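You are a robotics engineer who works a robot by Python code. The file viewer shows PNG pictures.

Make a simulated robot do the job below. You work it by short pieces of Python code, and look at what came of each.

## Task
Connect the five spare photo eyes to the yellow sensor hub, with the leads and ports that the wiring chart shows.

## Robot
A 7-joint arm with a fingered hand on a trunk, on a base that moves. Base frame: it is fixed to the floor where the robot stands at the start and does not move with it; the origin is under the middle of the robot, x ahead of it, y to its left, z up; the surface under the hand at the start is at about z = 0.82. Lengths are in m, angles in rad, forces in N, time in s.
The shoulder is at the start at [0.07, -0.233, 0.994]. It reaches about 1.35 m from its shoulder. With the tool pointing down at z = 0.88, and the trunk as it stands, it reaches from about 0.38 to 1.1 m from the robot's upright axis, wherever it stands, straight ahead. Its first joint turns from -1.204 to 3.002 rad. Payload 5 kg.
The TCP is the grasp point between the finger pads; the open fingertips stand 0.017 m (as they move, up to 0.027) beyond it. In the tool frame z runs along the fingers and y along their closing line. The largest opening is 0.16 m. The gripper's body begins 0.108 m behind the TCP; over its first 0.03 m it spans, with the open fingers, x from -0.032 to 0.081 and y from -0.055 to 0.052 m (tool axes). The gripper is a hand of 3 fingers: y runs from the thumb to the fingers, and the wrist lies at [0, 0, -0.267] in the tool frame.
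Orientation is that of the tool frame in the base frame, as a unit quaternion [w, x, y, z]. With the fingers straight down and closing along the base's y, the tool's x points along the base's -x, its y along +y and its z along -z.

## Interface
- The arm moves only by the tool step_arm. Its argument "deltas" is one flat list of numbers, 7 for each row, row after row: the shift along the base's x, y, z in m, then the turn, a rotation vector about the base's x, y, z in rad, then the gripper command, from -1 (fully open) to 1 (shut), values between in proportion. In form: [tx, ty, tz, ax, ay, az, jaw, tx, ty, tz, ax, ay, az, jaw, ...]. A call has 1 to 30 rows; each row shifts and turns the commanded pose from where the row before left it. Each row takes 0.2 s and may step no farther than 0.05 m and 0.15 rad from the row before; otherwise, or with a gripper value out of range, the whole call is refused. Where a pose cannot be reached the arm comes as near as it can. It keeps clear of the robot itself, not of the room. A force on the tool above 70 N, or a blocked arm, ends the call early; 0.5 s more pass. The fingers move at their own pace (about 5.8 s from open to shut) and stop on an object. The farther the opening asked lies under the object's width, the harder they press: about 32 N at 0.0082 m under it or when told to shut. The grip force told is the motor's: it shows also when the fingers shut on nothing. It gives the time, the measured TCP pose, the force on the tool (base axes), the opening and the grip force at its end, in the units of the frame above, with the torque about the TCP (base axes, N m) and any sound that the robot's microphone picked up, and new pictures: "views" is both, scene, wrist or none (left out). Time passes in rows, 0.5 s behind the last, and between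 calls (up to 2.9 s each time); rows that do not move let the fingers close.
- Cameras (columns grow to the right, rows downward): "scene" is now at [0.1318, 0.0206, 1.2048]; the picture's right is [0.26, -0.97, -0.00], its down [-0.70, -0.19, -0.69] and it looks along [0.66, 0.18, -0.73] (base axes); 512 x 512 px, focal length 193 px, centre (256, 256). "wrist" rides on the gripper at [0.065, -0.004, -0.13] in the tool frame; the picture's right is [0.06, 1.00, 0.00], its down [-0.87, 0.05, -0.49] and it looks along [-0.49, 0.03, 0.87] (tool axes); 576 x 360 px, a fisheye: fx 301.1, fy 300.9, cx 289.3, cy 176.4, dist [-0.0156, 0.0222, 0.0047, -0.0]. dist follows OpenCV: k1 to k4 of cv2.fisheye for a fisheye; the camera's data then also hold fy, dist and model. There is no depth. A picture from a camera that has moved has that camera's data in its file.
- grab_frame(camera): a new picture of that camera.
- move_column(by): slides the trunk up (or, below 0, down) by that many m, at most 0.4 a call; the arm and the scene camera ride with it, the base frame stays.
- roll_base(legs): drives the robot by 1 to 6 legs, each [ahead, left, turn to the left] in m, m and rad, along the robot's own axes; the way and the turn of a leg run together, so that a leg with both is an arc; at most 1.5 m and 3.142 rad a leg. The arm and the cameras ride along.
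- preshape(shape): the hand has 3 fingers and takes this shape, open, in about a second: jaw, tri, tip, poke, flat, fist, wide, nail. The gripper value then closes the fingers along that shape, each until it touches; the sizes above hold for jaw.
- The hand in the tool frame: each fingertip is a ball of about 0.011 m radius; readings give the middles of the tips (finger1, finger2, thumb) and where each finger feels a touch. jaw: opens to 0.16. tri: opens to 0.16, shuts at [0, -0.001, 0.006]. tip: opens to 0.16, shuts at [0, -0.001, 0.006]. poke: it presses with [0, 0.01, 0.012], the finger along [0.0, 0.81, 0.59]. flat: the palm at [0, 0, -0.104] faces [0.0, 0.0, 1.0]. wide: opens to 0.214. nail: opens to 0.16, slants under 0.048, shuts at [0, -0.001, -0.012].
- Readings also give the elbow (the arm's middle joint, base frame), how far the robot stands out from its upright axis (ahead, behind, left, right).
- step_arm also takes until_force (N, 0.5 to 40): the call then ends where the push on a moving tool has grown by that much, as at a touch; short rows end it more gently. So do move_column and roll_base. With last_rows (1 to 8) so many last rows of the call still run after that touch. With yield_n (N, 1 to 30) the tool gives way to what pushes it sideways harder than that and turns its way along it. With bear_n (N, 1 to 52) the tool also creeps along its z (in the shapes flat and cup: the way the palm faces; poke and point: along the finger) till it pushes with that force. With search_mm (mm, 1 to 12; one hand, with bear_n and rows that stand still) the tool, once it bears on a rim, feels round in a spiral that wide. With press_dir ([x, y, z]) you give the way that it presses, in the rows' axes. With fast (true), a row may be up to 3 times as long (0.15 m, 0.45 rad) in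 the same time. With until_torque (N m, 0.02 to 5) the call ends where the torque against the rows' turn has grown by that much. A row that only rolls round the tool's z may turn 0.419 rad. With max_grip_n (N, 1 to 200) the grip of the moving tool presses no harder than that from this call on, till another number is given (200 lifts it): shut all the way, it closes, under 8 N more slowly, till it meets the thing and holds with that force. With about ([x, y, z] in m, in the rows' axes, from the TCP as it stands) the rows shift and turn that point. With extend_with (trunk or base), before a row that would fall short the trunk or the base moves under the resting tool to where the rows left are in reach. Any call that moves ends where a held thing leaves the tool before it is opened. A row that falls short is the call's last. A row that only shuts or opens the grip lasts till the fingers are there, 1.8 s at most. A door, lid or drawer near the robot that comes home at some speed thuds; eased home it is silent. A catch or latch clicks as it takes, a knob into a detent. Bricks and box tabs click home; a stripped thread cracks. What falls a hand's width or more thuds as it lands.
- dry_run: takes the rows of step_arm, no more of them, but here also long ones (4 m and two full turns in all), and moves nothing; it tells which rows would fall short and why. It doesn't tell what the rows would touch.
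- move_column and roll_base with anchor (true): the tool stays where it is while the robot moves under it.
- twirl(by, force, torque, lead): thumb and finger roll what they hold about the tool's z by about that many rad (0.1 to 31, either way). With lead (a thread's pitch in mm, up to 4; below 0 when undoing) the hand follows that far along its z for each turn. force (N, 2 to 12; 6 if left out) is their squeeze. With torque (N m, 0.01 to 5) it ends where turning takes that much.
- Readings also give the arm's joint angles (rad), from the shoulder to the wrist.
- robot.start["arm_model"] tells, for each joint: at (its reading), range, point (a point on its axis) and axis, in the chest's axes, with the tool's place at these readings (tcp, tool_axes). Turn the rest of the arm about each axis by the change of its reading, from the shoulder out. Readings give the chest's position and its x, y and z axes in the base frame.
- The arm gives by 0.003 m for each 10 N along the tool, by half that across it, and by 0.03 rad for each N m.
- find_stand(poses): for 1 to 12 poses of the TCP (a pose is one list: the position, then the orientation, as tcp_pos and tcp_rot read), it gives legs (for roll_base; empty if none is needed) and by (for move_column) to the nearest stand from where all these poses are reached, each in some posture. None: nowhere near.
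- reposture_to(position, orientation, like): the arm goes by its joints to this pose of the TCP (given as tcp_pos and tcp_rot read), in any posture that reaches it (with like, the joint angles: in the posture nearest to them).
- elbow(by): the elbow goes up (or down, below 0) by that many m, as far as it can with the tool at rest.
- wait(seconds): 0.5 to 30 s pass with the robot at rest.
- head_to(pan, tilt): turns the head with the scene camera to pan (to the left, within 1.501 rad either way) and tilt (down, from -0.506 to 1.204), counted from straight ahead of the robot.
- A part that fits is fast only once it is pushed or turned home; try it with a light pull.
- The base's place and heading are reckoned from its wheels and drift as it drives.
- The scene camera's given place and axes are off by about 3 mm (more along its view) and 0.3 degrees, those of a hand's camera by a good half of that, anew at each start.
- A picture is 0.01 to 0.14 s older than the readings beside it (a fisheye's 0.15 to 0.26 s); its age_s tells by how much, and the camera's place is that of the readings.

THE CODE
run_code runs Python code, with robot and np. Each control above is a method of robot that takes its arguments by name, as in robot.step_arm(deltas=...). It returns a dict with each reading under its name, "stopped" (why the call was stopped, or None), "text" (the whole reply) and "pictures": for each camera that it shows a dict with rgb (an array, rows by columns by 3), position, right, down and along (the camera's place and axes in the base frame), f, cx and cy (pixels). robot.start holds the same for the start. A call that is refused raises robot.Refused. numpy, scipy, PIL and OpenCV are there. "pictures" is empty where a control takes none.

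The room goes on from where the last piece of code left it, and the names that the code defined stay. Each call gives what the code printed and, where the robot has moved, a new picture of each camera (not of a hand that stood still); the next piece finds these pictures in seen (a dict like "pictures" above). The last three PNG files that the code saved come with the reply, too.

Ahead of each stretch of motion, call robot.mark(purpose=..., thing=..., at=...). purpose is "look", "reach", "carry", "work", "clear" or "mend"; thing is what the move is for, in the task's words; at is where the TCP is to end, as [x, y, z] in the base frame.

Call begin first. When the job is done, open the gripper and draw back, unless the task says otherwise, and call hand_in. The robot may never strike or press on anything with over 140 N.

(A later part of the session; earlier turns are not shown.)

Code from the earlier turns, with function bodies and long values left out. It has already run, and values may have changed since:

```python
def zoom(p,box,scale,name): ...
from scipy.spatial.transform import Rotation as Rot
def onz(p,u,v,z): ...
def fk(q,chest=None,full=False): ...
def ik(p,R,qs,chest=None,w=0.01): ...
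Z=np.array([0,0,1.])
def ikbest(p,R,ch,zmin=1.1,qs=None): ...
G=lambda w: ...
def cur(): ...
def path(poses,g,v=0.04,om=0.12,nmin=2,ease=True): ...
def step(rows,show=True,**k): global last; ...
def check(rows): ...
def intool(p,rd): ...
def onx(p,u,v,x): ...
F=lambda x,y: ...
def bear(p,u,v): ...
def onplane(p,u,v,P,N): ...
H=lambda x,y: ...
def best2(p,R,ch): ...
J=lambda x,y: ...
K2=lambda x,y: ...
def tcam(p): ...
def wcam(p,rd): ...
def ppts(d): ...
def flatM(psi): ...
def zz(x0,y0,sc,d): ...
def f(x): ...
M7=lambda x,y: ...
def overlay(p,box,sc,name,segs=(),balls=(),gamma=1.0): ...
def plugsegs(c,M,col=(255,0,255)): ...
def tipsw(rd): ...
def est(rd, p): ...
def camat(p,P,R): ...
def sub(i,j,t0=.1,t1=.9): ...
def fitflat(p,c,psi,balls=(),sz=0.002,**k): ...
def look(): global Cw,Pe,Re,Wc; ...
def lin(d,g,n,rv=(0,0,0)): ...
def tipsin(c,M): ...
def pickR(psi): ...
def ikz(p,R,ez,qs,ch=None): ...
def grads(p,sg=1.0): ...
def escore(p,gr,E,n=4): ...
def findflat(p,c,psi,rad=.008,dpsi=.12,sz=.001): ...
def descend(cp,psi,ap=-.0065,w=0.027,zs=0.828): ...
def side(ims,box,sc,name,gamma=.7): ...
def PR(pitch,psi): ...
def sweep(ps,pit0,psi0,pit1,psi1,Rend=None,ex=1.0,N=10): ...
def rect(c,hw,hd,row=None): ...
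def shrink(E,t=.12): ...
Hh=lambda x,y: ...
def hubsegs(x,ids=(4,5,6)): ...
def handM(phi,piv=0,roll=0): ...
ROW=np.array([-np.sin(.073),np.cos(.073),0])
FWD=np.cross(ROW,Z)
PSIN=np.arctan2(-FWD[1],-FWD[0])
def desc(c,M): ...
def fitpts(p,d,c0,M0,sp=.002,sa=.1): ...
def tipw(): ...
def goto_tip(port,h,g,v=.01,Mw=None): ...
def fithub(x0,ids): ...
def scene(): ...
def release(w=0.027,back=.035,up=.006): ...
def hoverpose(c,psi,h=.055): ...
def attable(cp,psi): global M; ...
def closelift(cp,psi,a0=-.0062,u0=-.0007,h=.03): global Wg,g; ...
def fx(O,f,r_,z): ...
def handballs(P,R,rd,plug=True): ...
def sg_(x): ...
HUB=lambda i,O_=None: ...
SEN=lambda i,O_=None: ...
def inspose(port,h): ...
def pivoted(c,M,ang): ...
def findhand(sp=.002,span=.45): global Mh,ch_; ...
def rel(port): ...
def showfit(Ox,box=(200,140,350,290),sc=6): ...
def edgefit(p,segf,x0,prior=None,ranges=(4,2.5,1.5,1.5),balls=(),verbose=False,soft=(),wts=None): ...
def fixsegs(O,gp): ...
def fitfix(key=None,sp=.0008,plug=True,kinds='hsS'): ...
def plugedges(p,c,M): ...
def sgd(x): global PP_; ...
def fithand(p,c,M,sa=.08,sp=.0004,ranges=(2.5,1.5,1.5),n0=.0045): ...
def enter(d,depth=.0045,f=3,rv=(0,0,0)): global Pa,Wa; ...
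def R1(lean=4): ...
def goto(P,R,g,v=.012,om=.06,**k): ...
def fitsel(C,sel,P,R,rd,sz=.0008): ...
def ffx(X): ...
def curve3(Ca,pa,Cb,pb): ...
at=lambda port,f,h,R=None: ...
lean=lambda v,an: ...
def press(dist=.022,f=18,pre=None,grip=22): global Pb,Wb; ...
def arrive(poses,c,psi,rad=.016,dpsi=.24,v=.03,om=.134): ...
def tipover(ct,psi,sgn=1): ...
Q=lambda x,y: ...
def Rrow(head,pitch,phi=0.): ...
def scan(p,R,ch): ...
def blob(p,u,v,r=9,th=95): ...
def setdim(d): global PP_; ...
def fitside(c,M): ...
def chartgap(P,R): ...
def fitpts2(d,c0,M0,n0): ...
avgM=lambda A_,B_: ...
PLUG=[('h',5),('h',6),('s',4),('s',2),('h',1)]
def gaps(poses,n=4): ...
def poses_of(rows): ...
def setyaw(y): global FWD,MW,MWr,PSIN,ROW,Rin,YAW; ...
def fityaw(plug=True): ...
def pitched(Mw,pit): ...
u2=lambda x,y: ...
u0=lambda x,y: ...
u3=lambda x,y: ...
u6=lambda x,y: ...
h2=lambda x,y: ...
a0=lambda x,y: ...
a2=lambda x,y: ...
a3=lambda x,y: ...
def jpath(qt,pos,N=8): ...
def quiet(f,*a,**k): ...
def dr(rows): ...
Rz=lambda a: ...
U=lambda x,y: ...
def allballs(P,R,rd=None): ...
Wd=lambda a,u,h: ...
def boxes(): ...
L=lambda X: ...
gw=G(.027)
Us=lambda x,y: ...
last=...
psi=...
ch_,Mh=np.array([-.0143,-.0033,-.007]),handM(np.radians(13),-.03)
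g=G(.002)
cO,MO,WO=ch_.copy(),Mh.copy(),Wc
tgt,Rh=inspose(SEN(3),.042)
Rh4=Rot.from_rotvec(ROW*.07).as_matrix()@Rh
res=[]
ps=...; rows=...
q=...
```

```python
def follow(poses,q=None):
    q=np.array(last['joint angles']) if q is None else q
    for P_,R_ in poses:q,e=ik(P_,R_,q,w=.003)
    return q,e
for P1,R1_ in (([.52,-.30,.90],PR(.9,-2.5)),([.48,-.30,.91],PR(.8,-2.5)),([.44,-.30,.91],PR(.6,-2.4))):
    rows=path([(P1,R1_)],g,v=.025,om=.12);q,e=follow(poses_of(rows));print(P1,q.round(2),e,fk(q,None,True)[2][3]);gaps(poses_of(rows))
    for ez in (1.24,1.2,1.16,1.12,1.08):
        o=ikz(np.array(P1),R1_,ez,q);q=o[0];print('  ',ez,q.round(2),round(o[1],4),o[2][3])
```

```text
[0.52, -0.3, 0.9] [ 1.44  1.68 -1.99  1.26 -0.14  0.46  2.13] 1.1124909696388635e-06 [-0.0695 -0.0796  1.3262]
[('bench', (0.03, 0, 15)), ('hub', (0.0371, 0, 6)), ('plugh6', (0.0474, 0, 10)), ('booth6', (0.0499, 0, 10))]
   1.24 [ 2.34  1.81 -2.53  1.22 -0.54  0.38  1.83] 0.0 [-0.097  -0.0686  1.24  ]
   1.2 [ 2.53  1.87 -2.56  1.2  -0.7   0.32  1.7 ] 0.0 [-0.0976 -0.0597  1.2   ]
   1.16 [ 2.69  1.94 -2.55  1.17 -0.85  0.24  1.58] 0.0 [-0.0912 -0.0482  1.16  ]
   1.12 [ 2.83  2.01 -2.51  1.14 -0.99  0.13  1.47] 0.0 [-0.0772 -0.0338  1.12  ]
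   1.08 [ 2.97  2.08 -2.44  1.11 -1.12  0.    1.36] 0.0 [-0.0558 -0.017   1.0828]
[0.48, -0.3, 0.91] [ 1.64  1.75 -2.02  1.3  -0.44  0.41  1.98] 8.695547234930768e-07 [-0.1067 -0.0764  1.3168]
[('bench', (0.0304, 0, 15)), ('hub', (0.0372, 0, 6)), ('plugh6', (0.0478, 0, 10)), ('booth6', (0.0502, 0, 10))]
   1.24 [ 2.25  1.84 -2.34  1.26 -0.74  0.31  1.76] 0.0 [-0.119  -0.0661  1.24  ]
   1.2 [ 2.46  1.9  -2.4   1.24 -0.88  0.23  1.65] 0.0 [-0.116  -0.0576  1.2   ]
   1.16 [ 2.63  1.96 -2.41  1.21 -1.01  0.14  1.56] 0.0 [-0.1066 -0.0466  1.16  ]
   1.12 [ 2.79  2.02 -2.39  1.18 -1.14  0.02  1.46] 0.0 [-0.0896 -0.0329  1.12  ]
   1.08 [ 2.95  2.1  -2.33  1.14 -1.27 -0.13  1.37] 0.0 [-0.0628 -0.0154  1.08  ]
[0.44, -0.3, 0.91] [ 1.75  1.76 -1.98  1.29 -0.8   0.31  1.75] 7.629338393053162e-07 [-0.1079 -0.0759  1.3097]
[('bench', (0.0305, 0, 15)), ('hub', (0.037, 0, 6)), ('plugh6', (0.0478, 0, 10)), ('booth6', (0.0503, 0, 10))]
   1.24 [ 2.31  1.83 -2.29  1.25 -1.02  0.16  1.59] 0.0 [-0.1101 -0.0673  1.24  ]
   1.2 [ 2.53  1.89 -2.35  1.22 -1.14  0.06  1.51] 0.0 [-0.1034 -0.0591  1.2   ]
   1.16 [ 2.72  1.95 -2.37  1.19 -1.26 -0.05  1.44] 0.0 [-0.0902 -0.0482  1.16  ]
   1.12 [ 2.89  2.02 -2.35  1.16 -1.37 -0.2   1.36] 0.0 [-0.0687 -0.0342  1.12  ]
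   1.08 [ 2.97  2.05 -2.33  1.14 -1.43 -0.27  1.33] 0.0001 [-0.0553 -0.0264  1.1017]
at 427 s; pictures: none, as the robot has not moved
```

```python
for P1,R1_ in (([.545,-.325,.88],PR(.35,-1.8)),([.545,-.32,.89],PR(.45,-1.9)),([.54,-.32,.89],PR(.55,-2.0))):
    rows=path([(P1,R1_)],g,v=.025,om=.12);q,e=follow(poses_of(rows));print(P1,q.round(2),e,fk(q,None,True)[2][3]);gaps(poses_of(rows))
    for ez in (1.3,1.27,1.24,1.2,1.16,1.12,1.08):
        o=ikz(np.array(P1),R1_,ez,q);q=o[0];print('  ',ez,q.round(2),round(o[1],4),o[2][3],o[2][4])
```

```text
[0.545, -0.325, 0.88] [ 1.62  1.38 -2.01  0.87 -0.94  0.41  1.15] 1.8983859182795804e-06 [ 0.1023 -0.0602  1.3294]
[('bench', (0.0318, 0, 15)), ('hub', (0.038, 0, 5)), ('plugh6', (0.0485, 0, 10)), ('booth6', (0.0506, 0, 10))]
   1.3 [ 1.29  1.38 -1.51  0.82 -1.07  0.29  1.03] 0.0 [ 0.1001 -0.0593  1.3   ] [ 0.4347 -0.3104  1.2202]
   1.27 [ 1.    1.35 -1.04  0.77 -1.19  0.15  0.91] 0.0 [ 0.1015 -0.0558  1.27  ] [ 0.4294 -0.323   1.2211]
   1.24 [ 0.81  1.3  -0.64  0.72 -1.29 -0.02  0.8 ] 0.0 [ 0.1064 -0.0496  1.24  ] [ 0.4203 -0.3365  1.2185]
   1.2 [ 0.68  1.2  -0.19  0.65 -1.4  -0.32  0.66] 0.0 [ 0.1196 -0.0363  1.2   ] [ 0.4025 -0.3544  1.2064]
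   1.16 [ 0.65  1.11  0.2   0.6  -1.47 -0.66  0.54] 0.0001 [ 0.1388 -0.0191  1.166 ] [ 0.3839 -0.3669  1.1832]
   1.12 [ 0.65  1.1   0.2   0.6  -1.47 -0.66  0.54] 0.0004 [ 0.1388 -0.019   1.1657] [ 0.3838 -0.3669  1.183 ]
   1.08 [ 0.65  1.1   0.2   0.6  -1.47 -0.67  0.54] 0.0007 [ 0.1388 -0.0189  1.1654] [ 0.3837 -0.3669  1.1828]
[0.545, -0.32, 0.89] [ 1.61  1.46 -1.96  0.97 -0.86  0.39  1.29] 1.2366664712786042e-06 [ 0.0601 -0.07    1.3276]
[('bench', (0.031, 0, 15)), ('hub', (0.0375, 0, 5)), ('plugh6', (0.0477, 0, 10)), ('booth6', (0.0499, 0, 10))]
   1.3 [ 1.11  1.45 -1.32  0.94 -0.97  0.31  1.18] 0.0 [ 0.057  -0.0692  1.3   ] [ 0.4007 -0.3064  1.217 ]
   1.27 [ 0.73  1.41 -0.79  0.9  -1.09  0.2   1.08] 0.0 [ 0.0571 -0.066   1.27  ] [ 0.3976 -0.3164  1.218 ]
   1.24 [ 0.55  1.36 -0.45  0.86 -1.19  0.07  0.98] 0.0 [ 0.0608 -0.0606  1.24  ] [ 0.392  -0.3272  1.2167]
   1.2 [ 0.47  1.26 -0.11  0.81 -1.31 -0.14  0.85] 0.0 [ 0.0719 -0.0492  1.2   ] [ 0.3809 -0.3419  1.21  ]
   1.16 [ 0.47  1.16  0.19  0.75 -1.41 -0.42  0.73] 0.0 [ 0.0926 -0.0317  1.16  ] [ 0.366  -0.3563  1.1944]
   1.12 [ 0.5   1.09  0.37  0.72 -1.47 -0.61  0.66] 0.0001 [ 0.1101 -0.0184  1.1384] [ 0.3568 -0.363   1.1797]
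   1.08 [ 0.5   1.09  0.37  0.72 -1.47 -0.61  0.66] 0.0004 [ 0.11   -0.0184  1.1382] [ 0.3567 -0.363   1.1796]
[0.54, -0.32, 0.89] [ 1.56  1.52 -1.93  1.05 -0.73  0.41  1.43] 1.0243896321453949e-06 [ 0.0243 -0.0756  1.3241]
[('bench', (0.0304, 0, 15)), ('hub', (0.0373, 0, 6)), ('plugh6', (0.0474, 0, 10)), ('booth6', (0.0498, 0, 10))]
   1.3 [ 0.68  1.51 -0.94  1.02 -0.83  0.35  1.33] 0.0 [ 0.0203 -0.0748  1.3   ] [ 0.3645 -0.3047  1.2002]
   1.27 [ 0.31  1.45 -0.43  0.99 -0.95  0.27  1.23] 0.0 [ 0.0187 -0.0719  1.27  ] [ 0.363  -0.3129  1.2017]
   1.24 [ 0.22  1.39 -0.19  0.96 -1.06  0.17  1.13] 0.0 [ 0.0208 -0.0669  1.24  ] [ 0.3596 -0.3219  1.2016]
   1.2 [ 0.22  1.3   0.03  0.91 -1.19  0.    1.01] 0.0 [ 0.0294 -0.0568  1.2   ] [ 0.3522 -0.3346  1.1979]
   1.16 [ 0.26  1.2   0.23  0.86 -1.3  -0.2   0.89] 0.0 [ 0.0462 -0.042   1.16  ] [ 0.3415 -0.3475  1.1885]
   1.12 [ 0.35  1.09  0.46  0.81 -1.42 -0.48  0.76] 0.0 [ 0.0757 -0.0202  1.12  ] [ 0.3279 -0.3597  1.1694]
   1.08 [ 0.41  1.03  0.6   0.78 -1.47 -0.65  0.7 ] 0.0002 [ 0.0955 -0.0069  1.1028] [ 0.3215 -0.364   1.1554]
at 427 s; pictures: none, as the robot has not moved
```

```python
rows=path([([.545,-.32,.888],PR(.41,-1.87))],g,v=.025,om=.12)
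if check(rows):
    step(rows,show=False);print(last['joint angles'],last['elbow'])
    last=robot.elbow(by=float(1.22-last['elbow'][2]));print(last['stopped'],last['joint angles'],last['elbow'],last['width'],last['tcp_pos']);look()
    res=[]
    for xb,pe in ((.30,1.27),(.30,1.0),(.36,1.27)):
        ps=sweep([[.42,-.305,.905],[xb,-.285,.92]],.41,-1.87,pe,PSIN+(1.27-pe)*.8,ex=1.0,N=6)+[([.43,-.24,.96],Rh4),(tgt-FWD*.11-ROW*.015,Rh4)]
        rows=path(ps,g,v=.025,om=.12);o=dr(rows+lin(FWD*.11+ROW*.015,g,4)+lin([0,0,-.056],g,2));print(xb,pe,len(rows),o[:110]);res.append((ps,o))
```

```text
[1.518, 1.443, -1.833, 0.948, -0.927, 0.36, 1.21] [0.0677, -0.0591, 1.3308]
None [0.552, 1.292, -0.276, 0.799, -1.297, -0.094, 0.852] [0.0768, -0.0451, 1.2234] 0.0111 [0.5436, -0.3219, 0.886]
0.3 1.27 30 every row is in reach
0.3 1.0 27 every row is in reach
0.36 1.27 27 every row is in reach
at 433 s; pictures: scene, wrist
```

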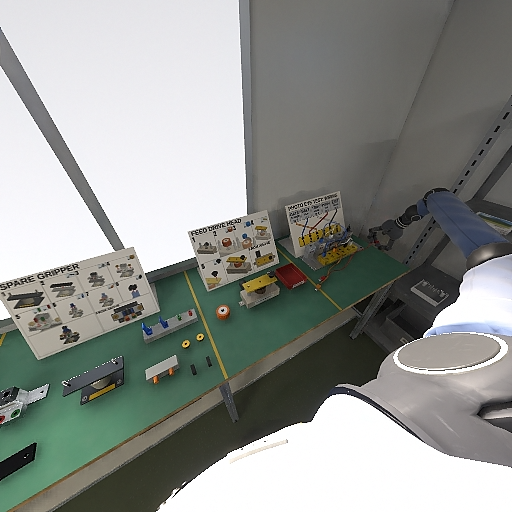

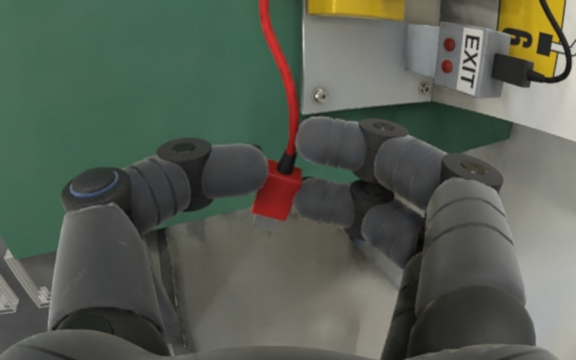

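```python
ps=res[0][0];rows=path(ps,g,v=.025,om=.12)
q=np.array(last['joint angles']);ym=[]
for P_,R_ in poses_of(rows):
    q,e=ik(P_,R_,q,w=.003);ym.append(min(p[1] for p in fk(q,None,True)[2]))
print('wrist min y',min(ym),'hand',min(b[0][1]-b[1] for P_,R_ in poses_of(rows) for b in allballs(P_,R_)));gaps(poses_of(rows))
if min(ym)>-.36:
    step(rows);look();S=scene();zoom(S,(280,200,420,320),7,'a.png');side([WO,Wc],(235,135,325,245),7,'b.png')
```

```text
wrist min y -0.3382166843091371 hand -0.37811056283872346
[('bench', (0.0529, 0, 35)), ('hub', (0.0682, 0, 0)), ('booth6', (0.0754, 29, 15)), ('booth5', (0.0788, 29, 35))]
t: 440.3
tcp_pos: [0.5805, -0.2126, 0.9838]
tcp_rot: [0.054, 0.721, 0.115, 0.682]
wrist_force: [1.5, -0.6, -0.7]
moment: [-0.04, 0.02, 0.0]
width: 0.0107
finger_force: 6.4
fingertips: [[0.0144, 0.0136, -0.0128], [-0.0148, 0.0164, -0.0116], [0.0, -0.0178, -0.0138]]
touch: [-, [-0.0125, 0.0076, -0.0128], [-0.0018, -0.0088, -0.0134]]
joint angles: [-0.038, 0.712, 0.904, 1.323, -0.99, 0.161, 1.826]
elbow: [-0.0354, 0.1012, 0.9396]
joints allow a turn about the tool's z of: [1.396, -5.934]
chest position: [-0.1178, 0.7147, 1.3433]
at 440 s; pictures: scene, wrist, a.png, b.png
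```

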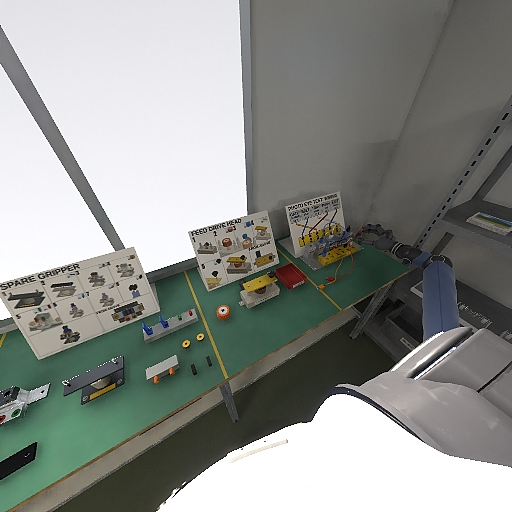

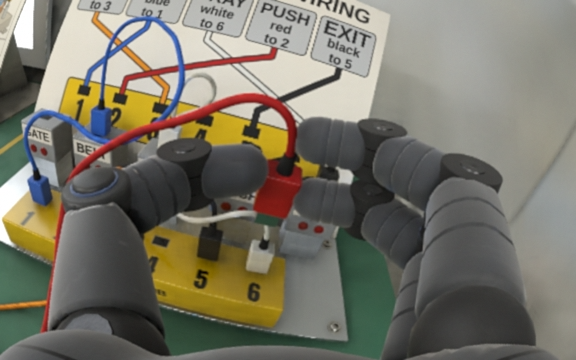

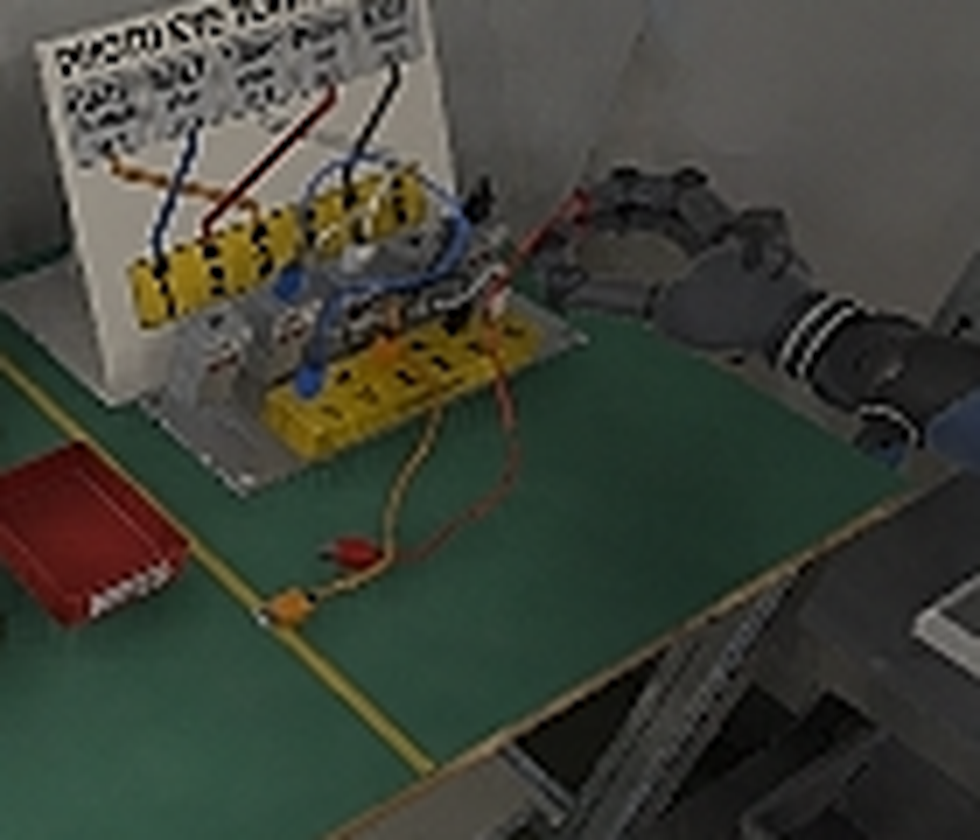

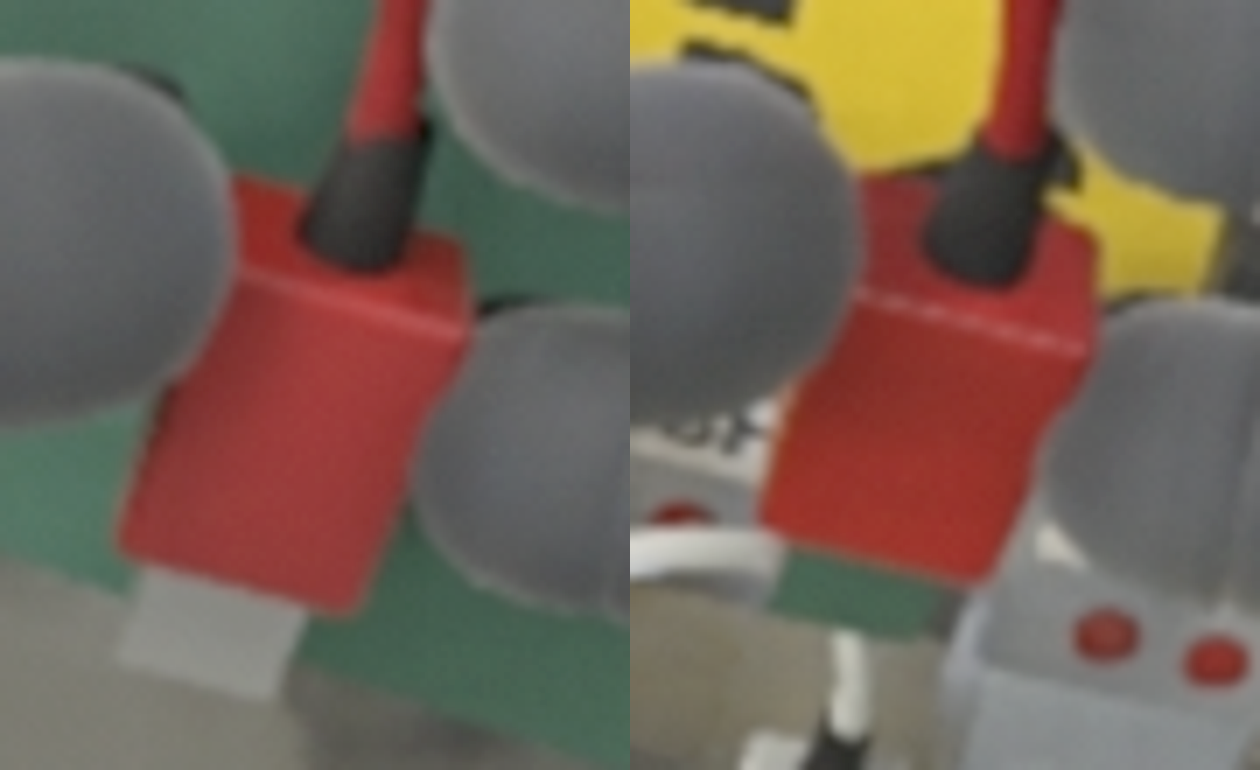

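```python
ch_,Mh=fitpts2(zz(235,135,7,dict(Frt=(125,530),Flt=(360,588),Blt=(464,357),Blb=(468,230),Trt=(137,608),Tlt=(286,642))),cO,MO,.0045);desc(ch_,Mh)
print(np.array(fk(np.array(last['joint angles']),None,True)[2]))
x=fityaw();Ox=x[:3]
tgt,Rh=inspose(SEN(3,Ox),.04)
q,e=follow([(cur()[0]*(1-t)+(tgt-Z*.052)*t,Rh) for t in np.linspace(.1,1,8)]);print(q,np.array(fk(q,None,True)[2])[3:])
showfit(Ox,(0,60,400,340),3)
```

```text
res [-0.6  0.4  0.2  0.1 -0.  -0.   0.3 -0.1 -0.2 -0.2  0.3 -0.1]
c [-0.0137 -0.0032 -0.0061] tip [-0.0373 -0.0084 -0.0001] yaw 12.6 pivot 14.0 roll -0.2
  tips in plug [-0.0318 -0.0102 -0.001  -0.0045 -0.0193  0.0046 -0.0118  0.0173  0.0049] touch [array([-0.0051, -0.0102,  0.0056]), array([-0.0119,  0.0081,  0.0045])]
[[-0.0497  0.5702  1.343 ]
 [-0.0486  0.4823  1.3424]
 [-0.0519  0.3731  1.2143]
 [-0.0354  0.0958  0.9336]
 [ 0.2206 -0.2328  1.0221]
 [ 0.3128 -0.2328  1.0031]
 [ 0.3675 -0.2286  0.9997]]
n 64 rms 0.35
[ 0.6134 -0.1797  0.8583 -0.0003]
[ 0.1377  0.7617  0.6406  1.1878 -0.9197 -0.0026  1.8289] [[ 0.0404  0.082   0.957 ]
 [ 0.3428 -0.2124  1.0135]
 [ 0.434  -0.2054  0.991 ]
 [ 0.4872 -0.2013  0.9777]]
at 440 s; pictures: a.png
```

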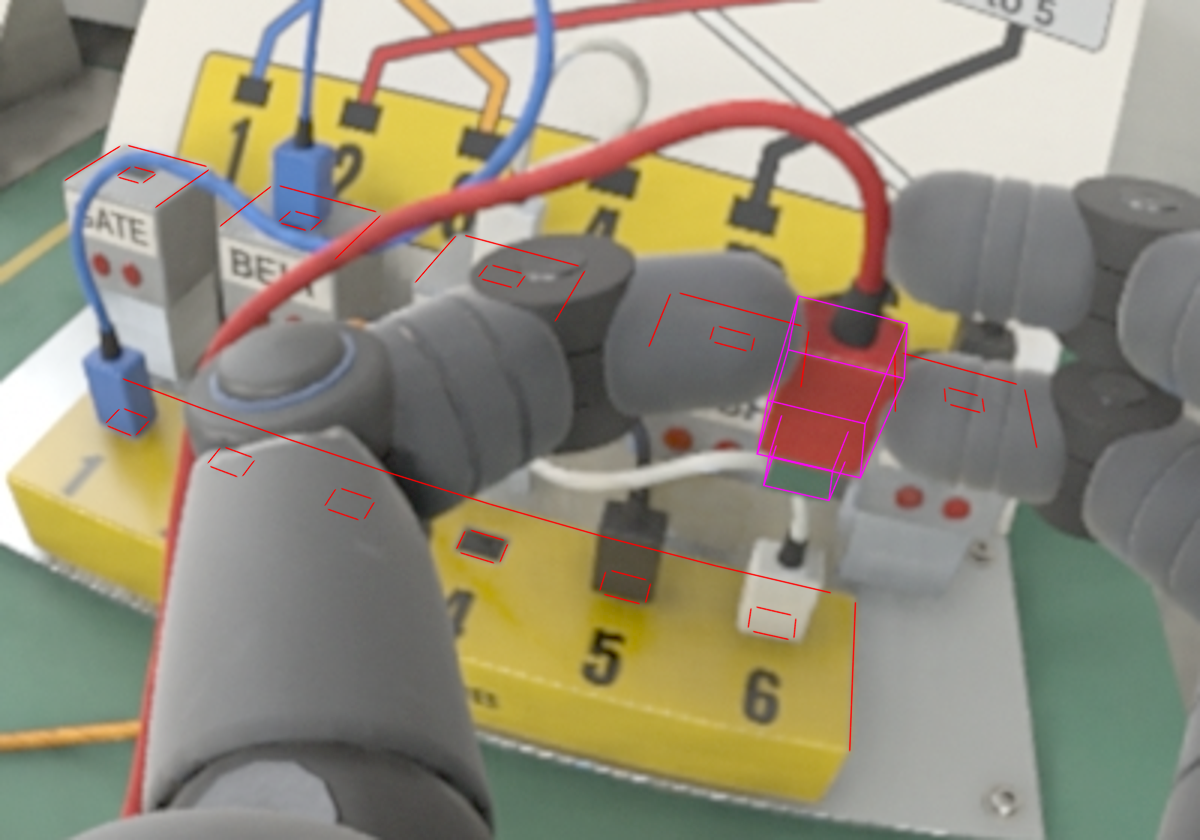

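```python
O=Ox.copy();P0,R0=cur();dP=P0-Pe
rows=path([(tgt+dP-FWD*.04-ROW*.004+Z*.003,Rh),(tgt+dP-FWD*.003-Z*.004,Rh),(tgt+dP-Z*.028,Rh)],g,v=.014,om=.07);gaps(poses_of(rows)+[(tgt-Z*.052,Rh)],6)
if check(rows+lin([0,0,-.028],g,2)):
    step(rows);look()
    Ox=fitfix(('s',3),sp=.0015);d=rel(SEN(3,Ox));showfit(Ox,(200,130,360,300),5)
    zoom(np.uint8((Wc['rgb']/255.)**.7*255),(235,135,325,275),7,'b.png')
```

```text
[('sen3', (0.0064, 13, 15)), ('plugs4', (0.0078, 13, 21)), ('sen2', (0.0086, 13, 36)), ('plugs2', (0.0096, 13, 36)), ('sen4', (0.0133, 13, 20)), ('boots4', (0.0134, 13, 21))]
t: 443.4
tcp_pos: [0.6932, -0.1856, 0.9514]
tcp_rot: [0.045, 0.78, 0.116, 0.613]
wrist_force: [0.2, 0.1, 0.3]
moment: [-0.02, -0.02, 0.03]
width: 0.0107
finger_force: 6.4
fingertips: [[0.0144, 0.0136, -0.0128], [-0.0148, 0.0164, -0.0116], [0.0, -0.0178, -0.0138]]
touch: [-, [-0.0131, 0.0067, -0.0112], [-0.0015, -0.0098, -0.0123]]
joint angles: [0.133, 0.773, 0.66, 1.229, -0.937, -0.023, 1.868]
elbow: [0.0379, 0.085, 0.966]
joints allow a turn about the tool's z of: [1.571, -5.934]
chest position: [-0.1155, 0.7156, 1.3445]
n 45 rms 0.35
O [ 0.616  -0.1804  0.8589]
tip-port fwd,row,up [-0.0017  0.0014  0.0119] tilt fwd,row [-0.1 -0. ]
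at 443 s; pictures: scene, wrist, a.png, b.png
```

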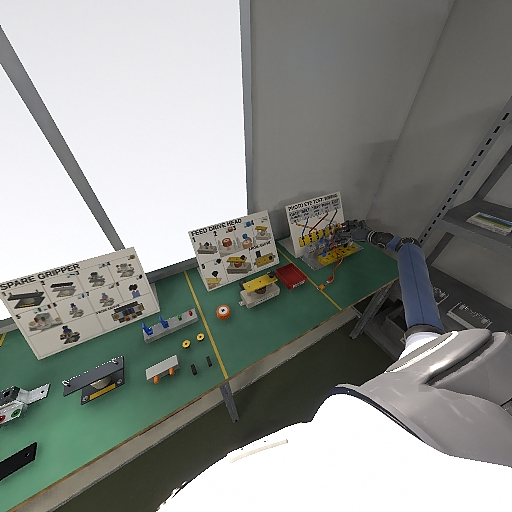

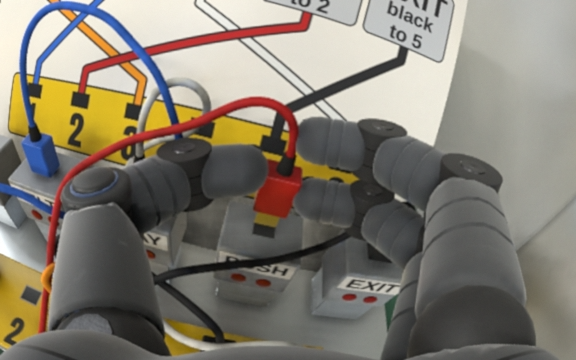

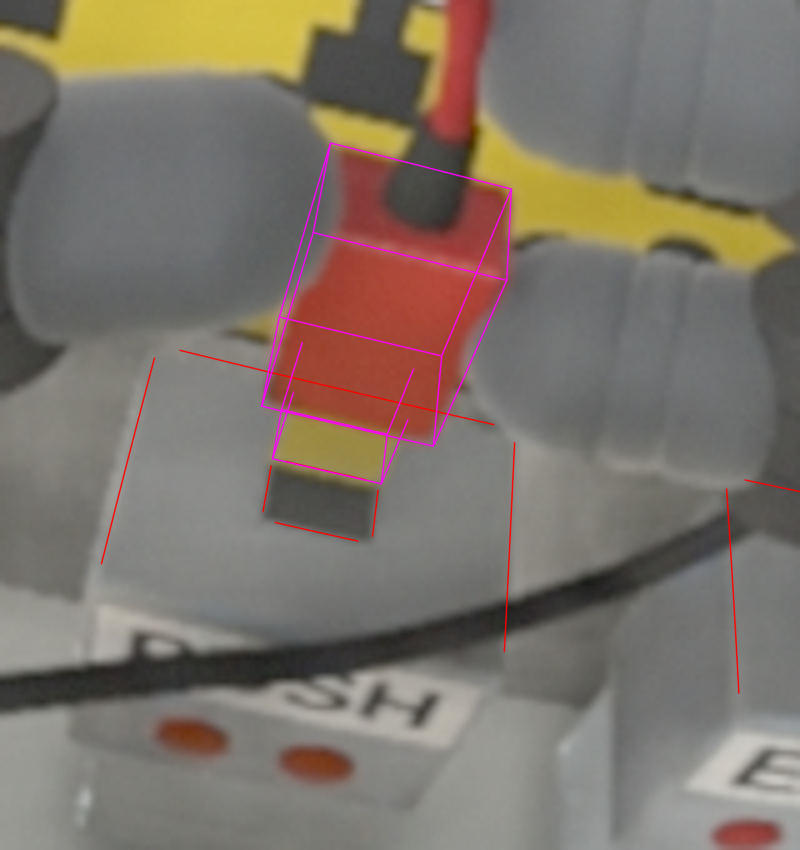

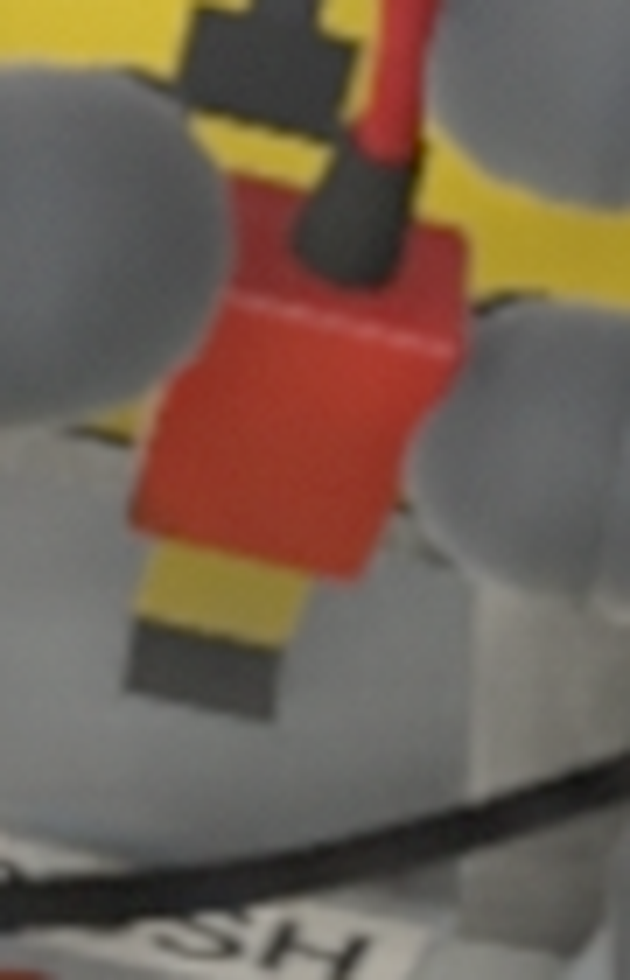

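```python
robot.mark(purpose='work',thing='red plug into the PUSH photo eye',at=[float(Pe[0]),float(Pe[1]),.927])
enter(d,depth=.005,f=3.5)
```

```text
None [-0.2, -0.6, 3.6] 0.0107 moved [ 0.0022 -0.0019 -0.0157] [ 0.6952 -0.1869  0.9354]
at 447 s; pictures: scene, wrist, b.png
```

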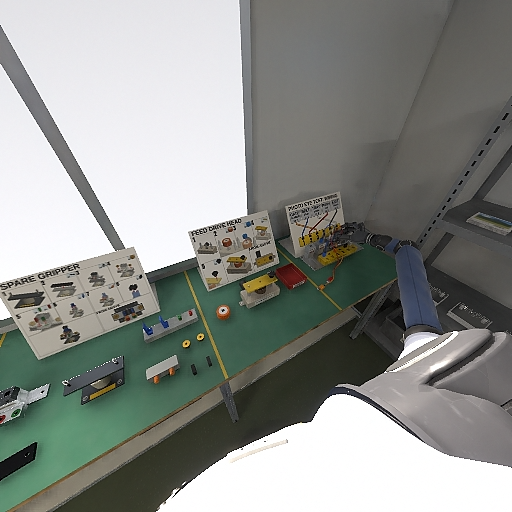

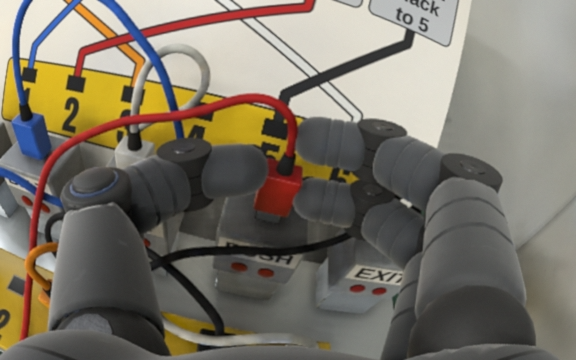

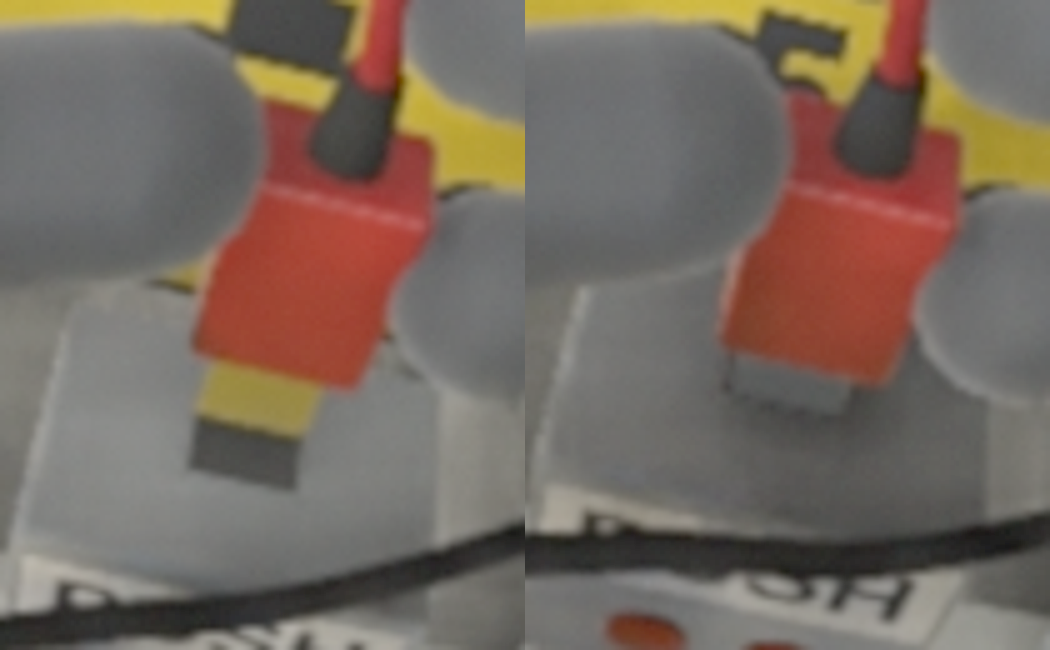

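```python
ok=press(dist=.021,f=17,pre=ROW*.0003-FWD*.0003,grip=22);print(ok)
```

```text
heard snap stopped in row 19: the force on the tool changed by as much as was asked; the commanded pose now lies on the row's line, as far along as the tool got [0.4, 1.4, 4.2] 0.0075 22.0 moved [-0.0006  0.0003 -0.0101] [ 0.6946 -0.1867  0.9254] [[0.0085, 0.0061, -0.012], [-0.0135, 0.0082, -0.0084], [-0.0034, -0.0076, -0.0086]]
pull: stopped in row 5: the force on the tool changed by as much as was asked; the commanded pose now lies on the row's line, as far along as the tool got None [-0.0004  0.001   0.0007] [0.5, -1.7, -1.9]
True
at 453 s; pictures: scene, wrist, b.png
```

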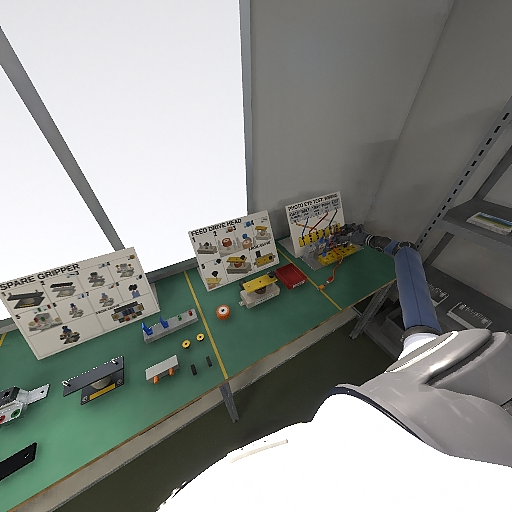

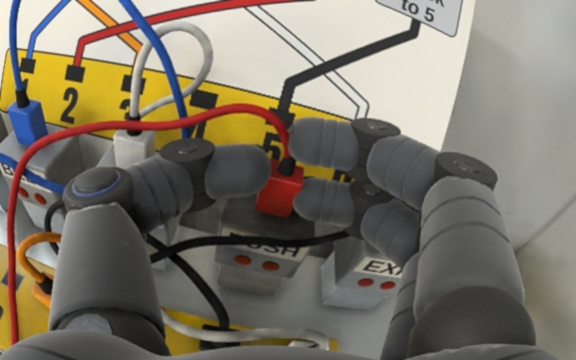

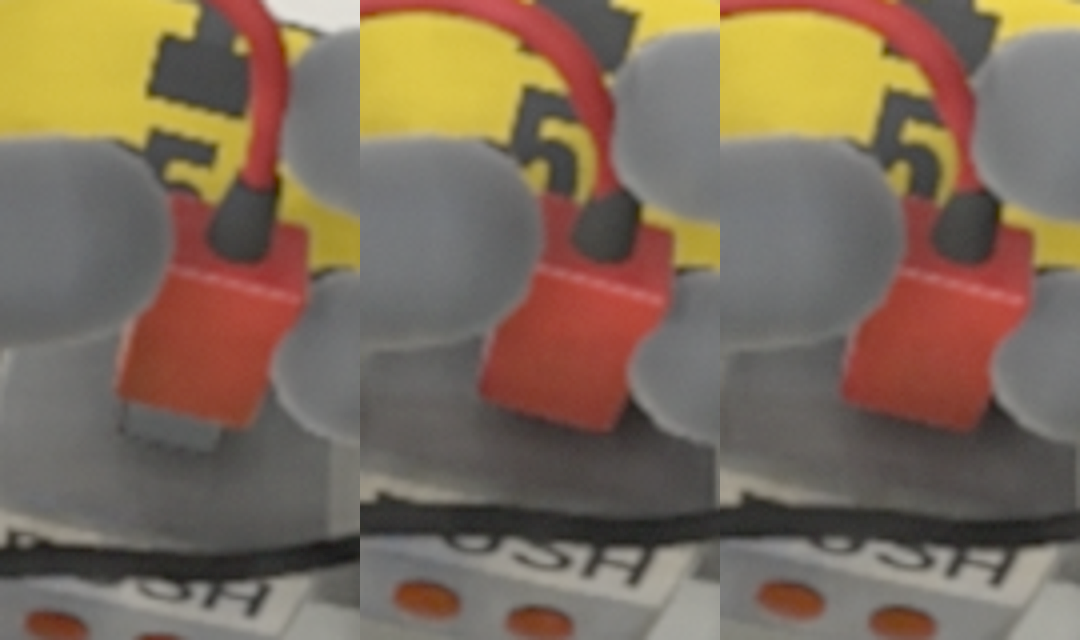

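```python
PLUG.append(('s',3));O=np.array([.6148,-.1803,.8587])
z_=cur()[1][:,2]
robot.mark(purpose='clear',thing='red plug in the PUSH photo eye',at=list(Pe-z_*.15+Z*.008-ROW*.01))
rows=lin([0,0,0],G(.02),2)+lin(-z_*.025+Z*.004,G(.022),3)+lin(-z_*.125+Z*.004-ROW*.01,gw,6)
if check(rows):
    step(rows,show=False);look();print(last['stopped'],last['width'],last['joint angles'],last['elbow']);Cr4=Cw
    S=scene();S4=S;zoom(S,(290,210,380,300),11,'a.png');zoom(Wc,(0,0,576,360),2,'b.png')
```

```text
None 0.0255 [-0.122, 0.747, 0.929, 1.407, -1.056, 0.031, 1.941] [-0.0638, 0.0876, 0.9519]
at 457 s; pictures: scene, wrist, a.png, b.png
```

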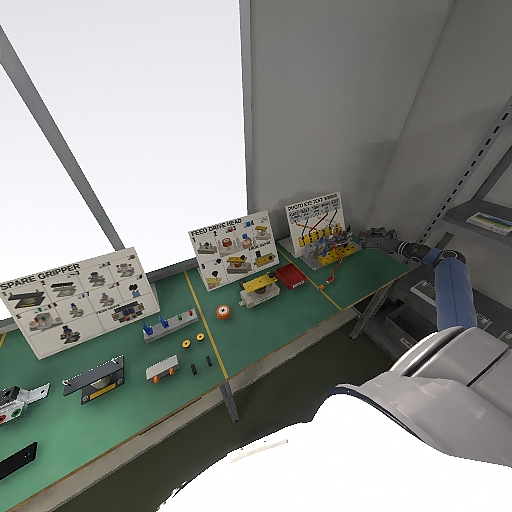

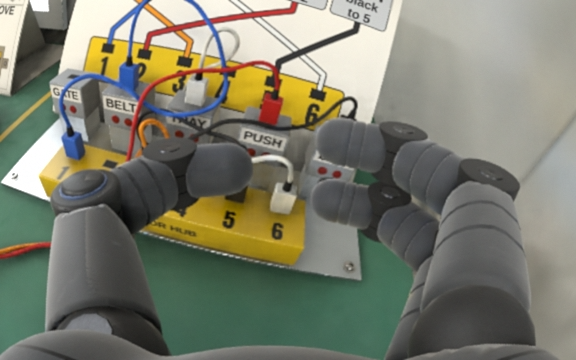

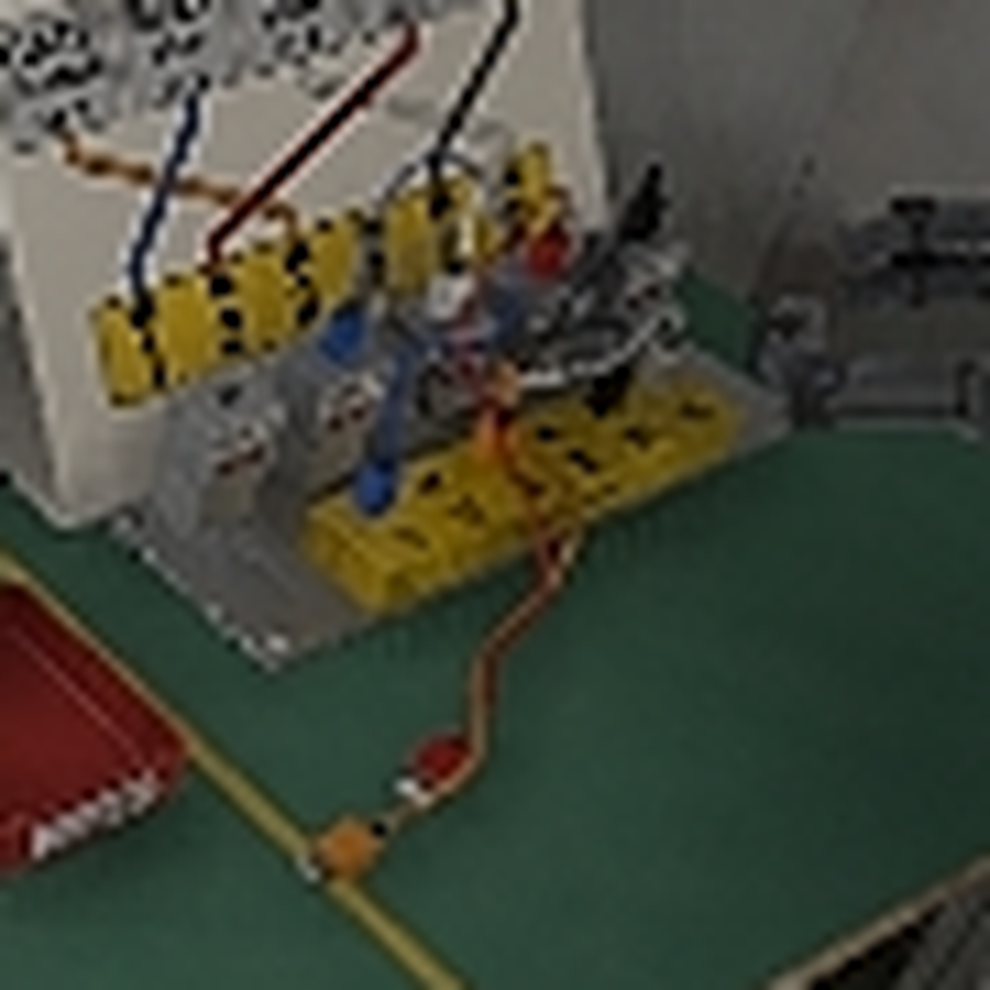

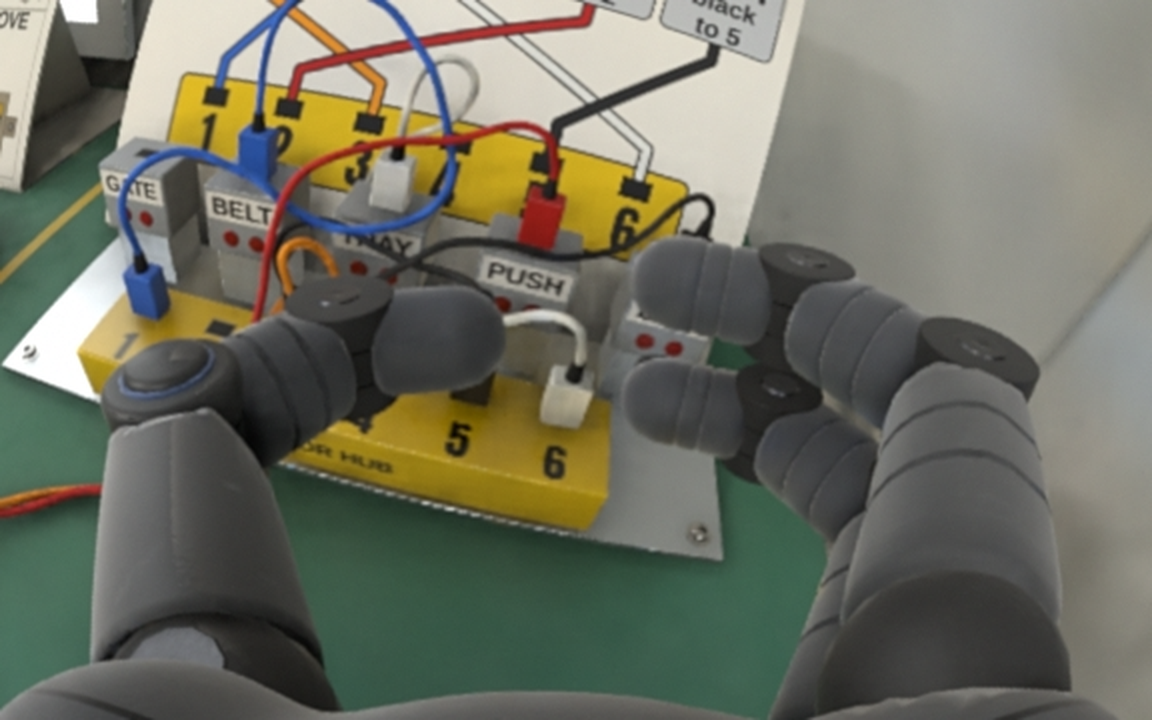

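```python
Us=lambda x,y:(290+x/11-.5,210+y/11-.5)
co=onz(S,*Us(346,850),.831);t1=onz(S,*Us(307,868),.83);t2=onz(S,*Us(380,829),.83);print('orange',co,np.arctan2(*(t1-t2)[[1,0]]))
cr=onz(S,*Us(442,764),.831);t1=onz(S,*Us(410,790),.83);print('red',cr,np.arctan2(*(t1-cr)[[1,0]]))
print('tray',onz(S,*Us(188,738),.856),'plate',onz(S,*Us(272,667),.8225))
tgt,R=hoverpose(co,1.72)
for ex in (.7,1.,1.5):
    ps=sweep([[.44,-.14,.94],[.415,.0,.91],tgt],np.pi/2-.245,PSIN,0,1.72,Rend=R,ex=ex,N=14)
    rows=path(ps,gw,v=.03,om=.134);print(len(rows),dr(rows+lin([0,0,-.06],gw,1))[:150]);gaps(poses_of(rows))
```

```text
orange [0.4433 0.1256 0.831 ] 1.6628004615828953
red [0.4656 0.0512 0.831 ] 1.8094541157929735
tray [0.5123 0.1658 0.856 ] plate [0.5577 0.075  0.8225]
38 every row is in reach
[('tray', (0.0272, 37, 35)), ('bench', (0.0545, 37, 0)), ('booth6', (0.0922, 0, 15)), ('booth5', (0.0943, 0, 30))]
38 every row is in reach
[('tray', (0.0272, 37, 35)), ('bench', (0.0545, 37, 0)), ('booth6', (0.0923, 0, 15)), ('booth5', (0.0943, 0, 30))]
38 every row is in reach
[('tray', (0.0272, 37, 35)), ('bench', (0.0545, 37, 0)), ('booth6', (0.0923, 0, 15)), ('booth5', (0.0943, 0, 30))]
at 457 s; pictures: scene, wrist
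```

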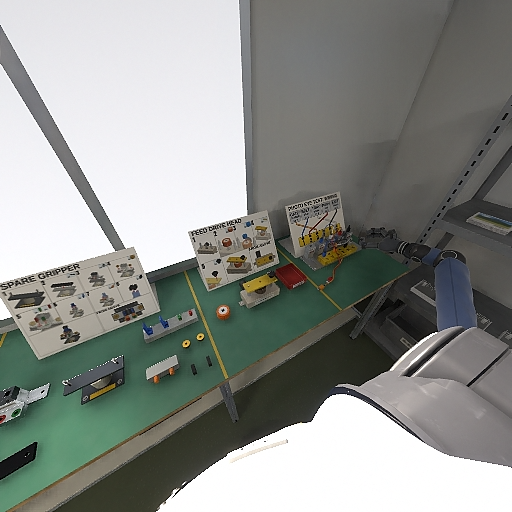

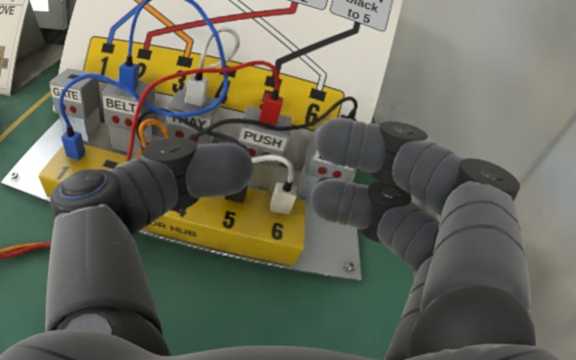

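```python
robot.mark(purpose='reach',thing='free plug of the orange lead, which lies across the red one',at=[float(tgt[0]),float(tgt[1]),.82])
ps=sweep([[.45,-.15,.94],[.425,-.04,.915],[.445,.06,.888]],np.pi/2-.245,PSIN,0,1.72,Rend=R,ex=1.,N=14)
rows=path(ps,gw,v=.03,om=.134)
if check(rows):
    step(rows);look();Cx=Cw;zoom(Wc,(140,0,420,260),4,'a.png')
```

```text
t: 465.0
tcp_pos: [0.4458, 0.0587, 0.8897]
tcp_rot: [-0.001, 0.847, -0.531, 0.002]
wrist_force: [0.4, 0.0, 0.0]
moment: [-0.01, 0.02, 0.0]
width: 0.0255
finger_force: 0.0
fingertips: [[0.0149, 0.0234, -0.011], [-0.015, 0.0241, -0.0112], [0.0, -0.0248, -0.0125]]
joint angles: [-0.757, 1.738, 0.44, 1.881, -1.223, 0.01, -1.599]
elbow: [0.0588, -0.0575, 1.3998]
joints allow a turn about the tool's z of: [4.538, -1.396]
chest position: [-0.1154, 0.7152, 1.3424]
at 465 s; pictures: scene, wrist, a.png
```

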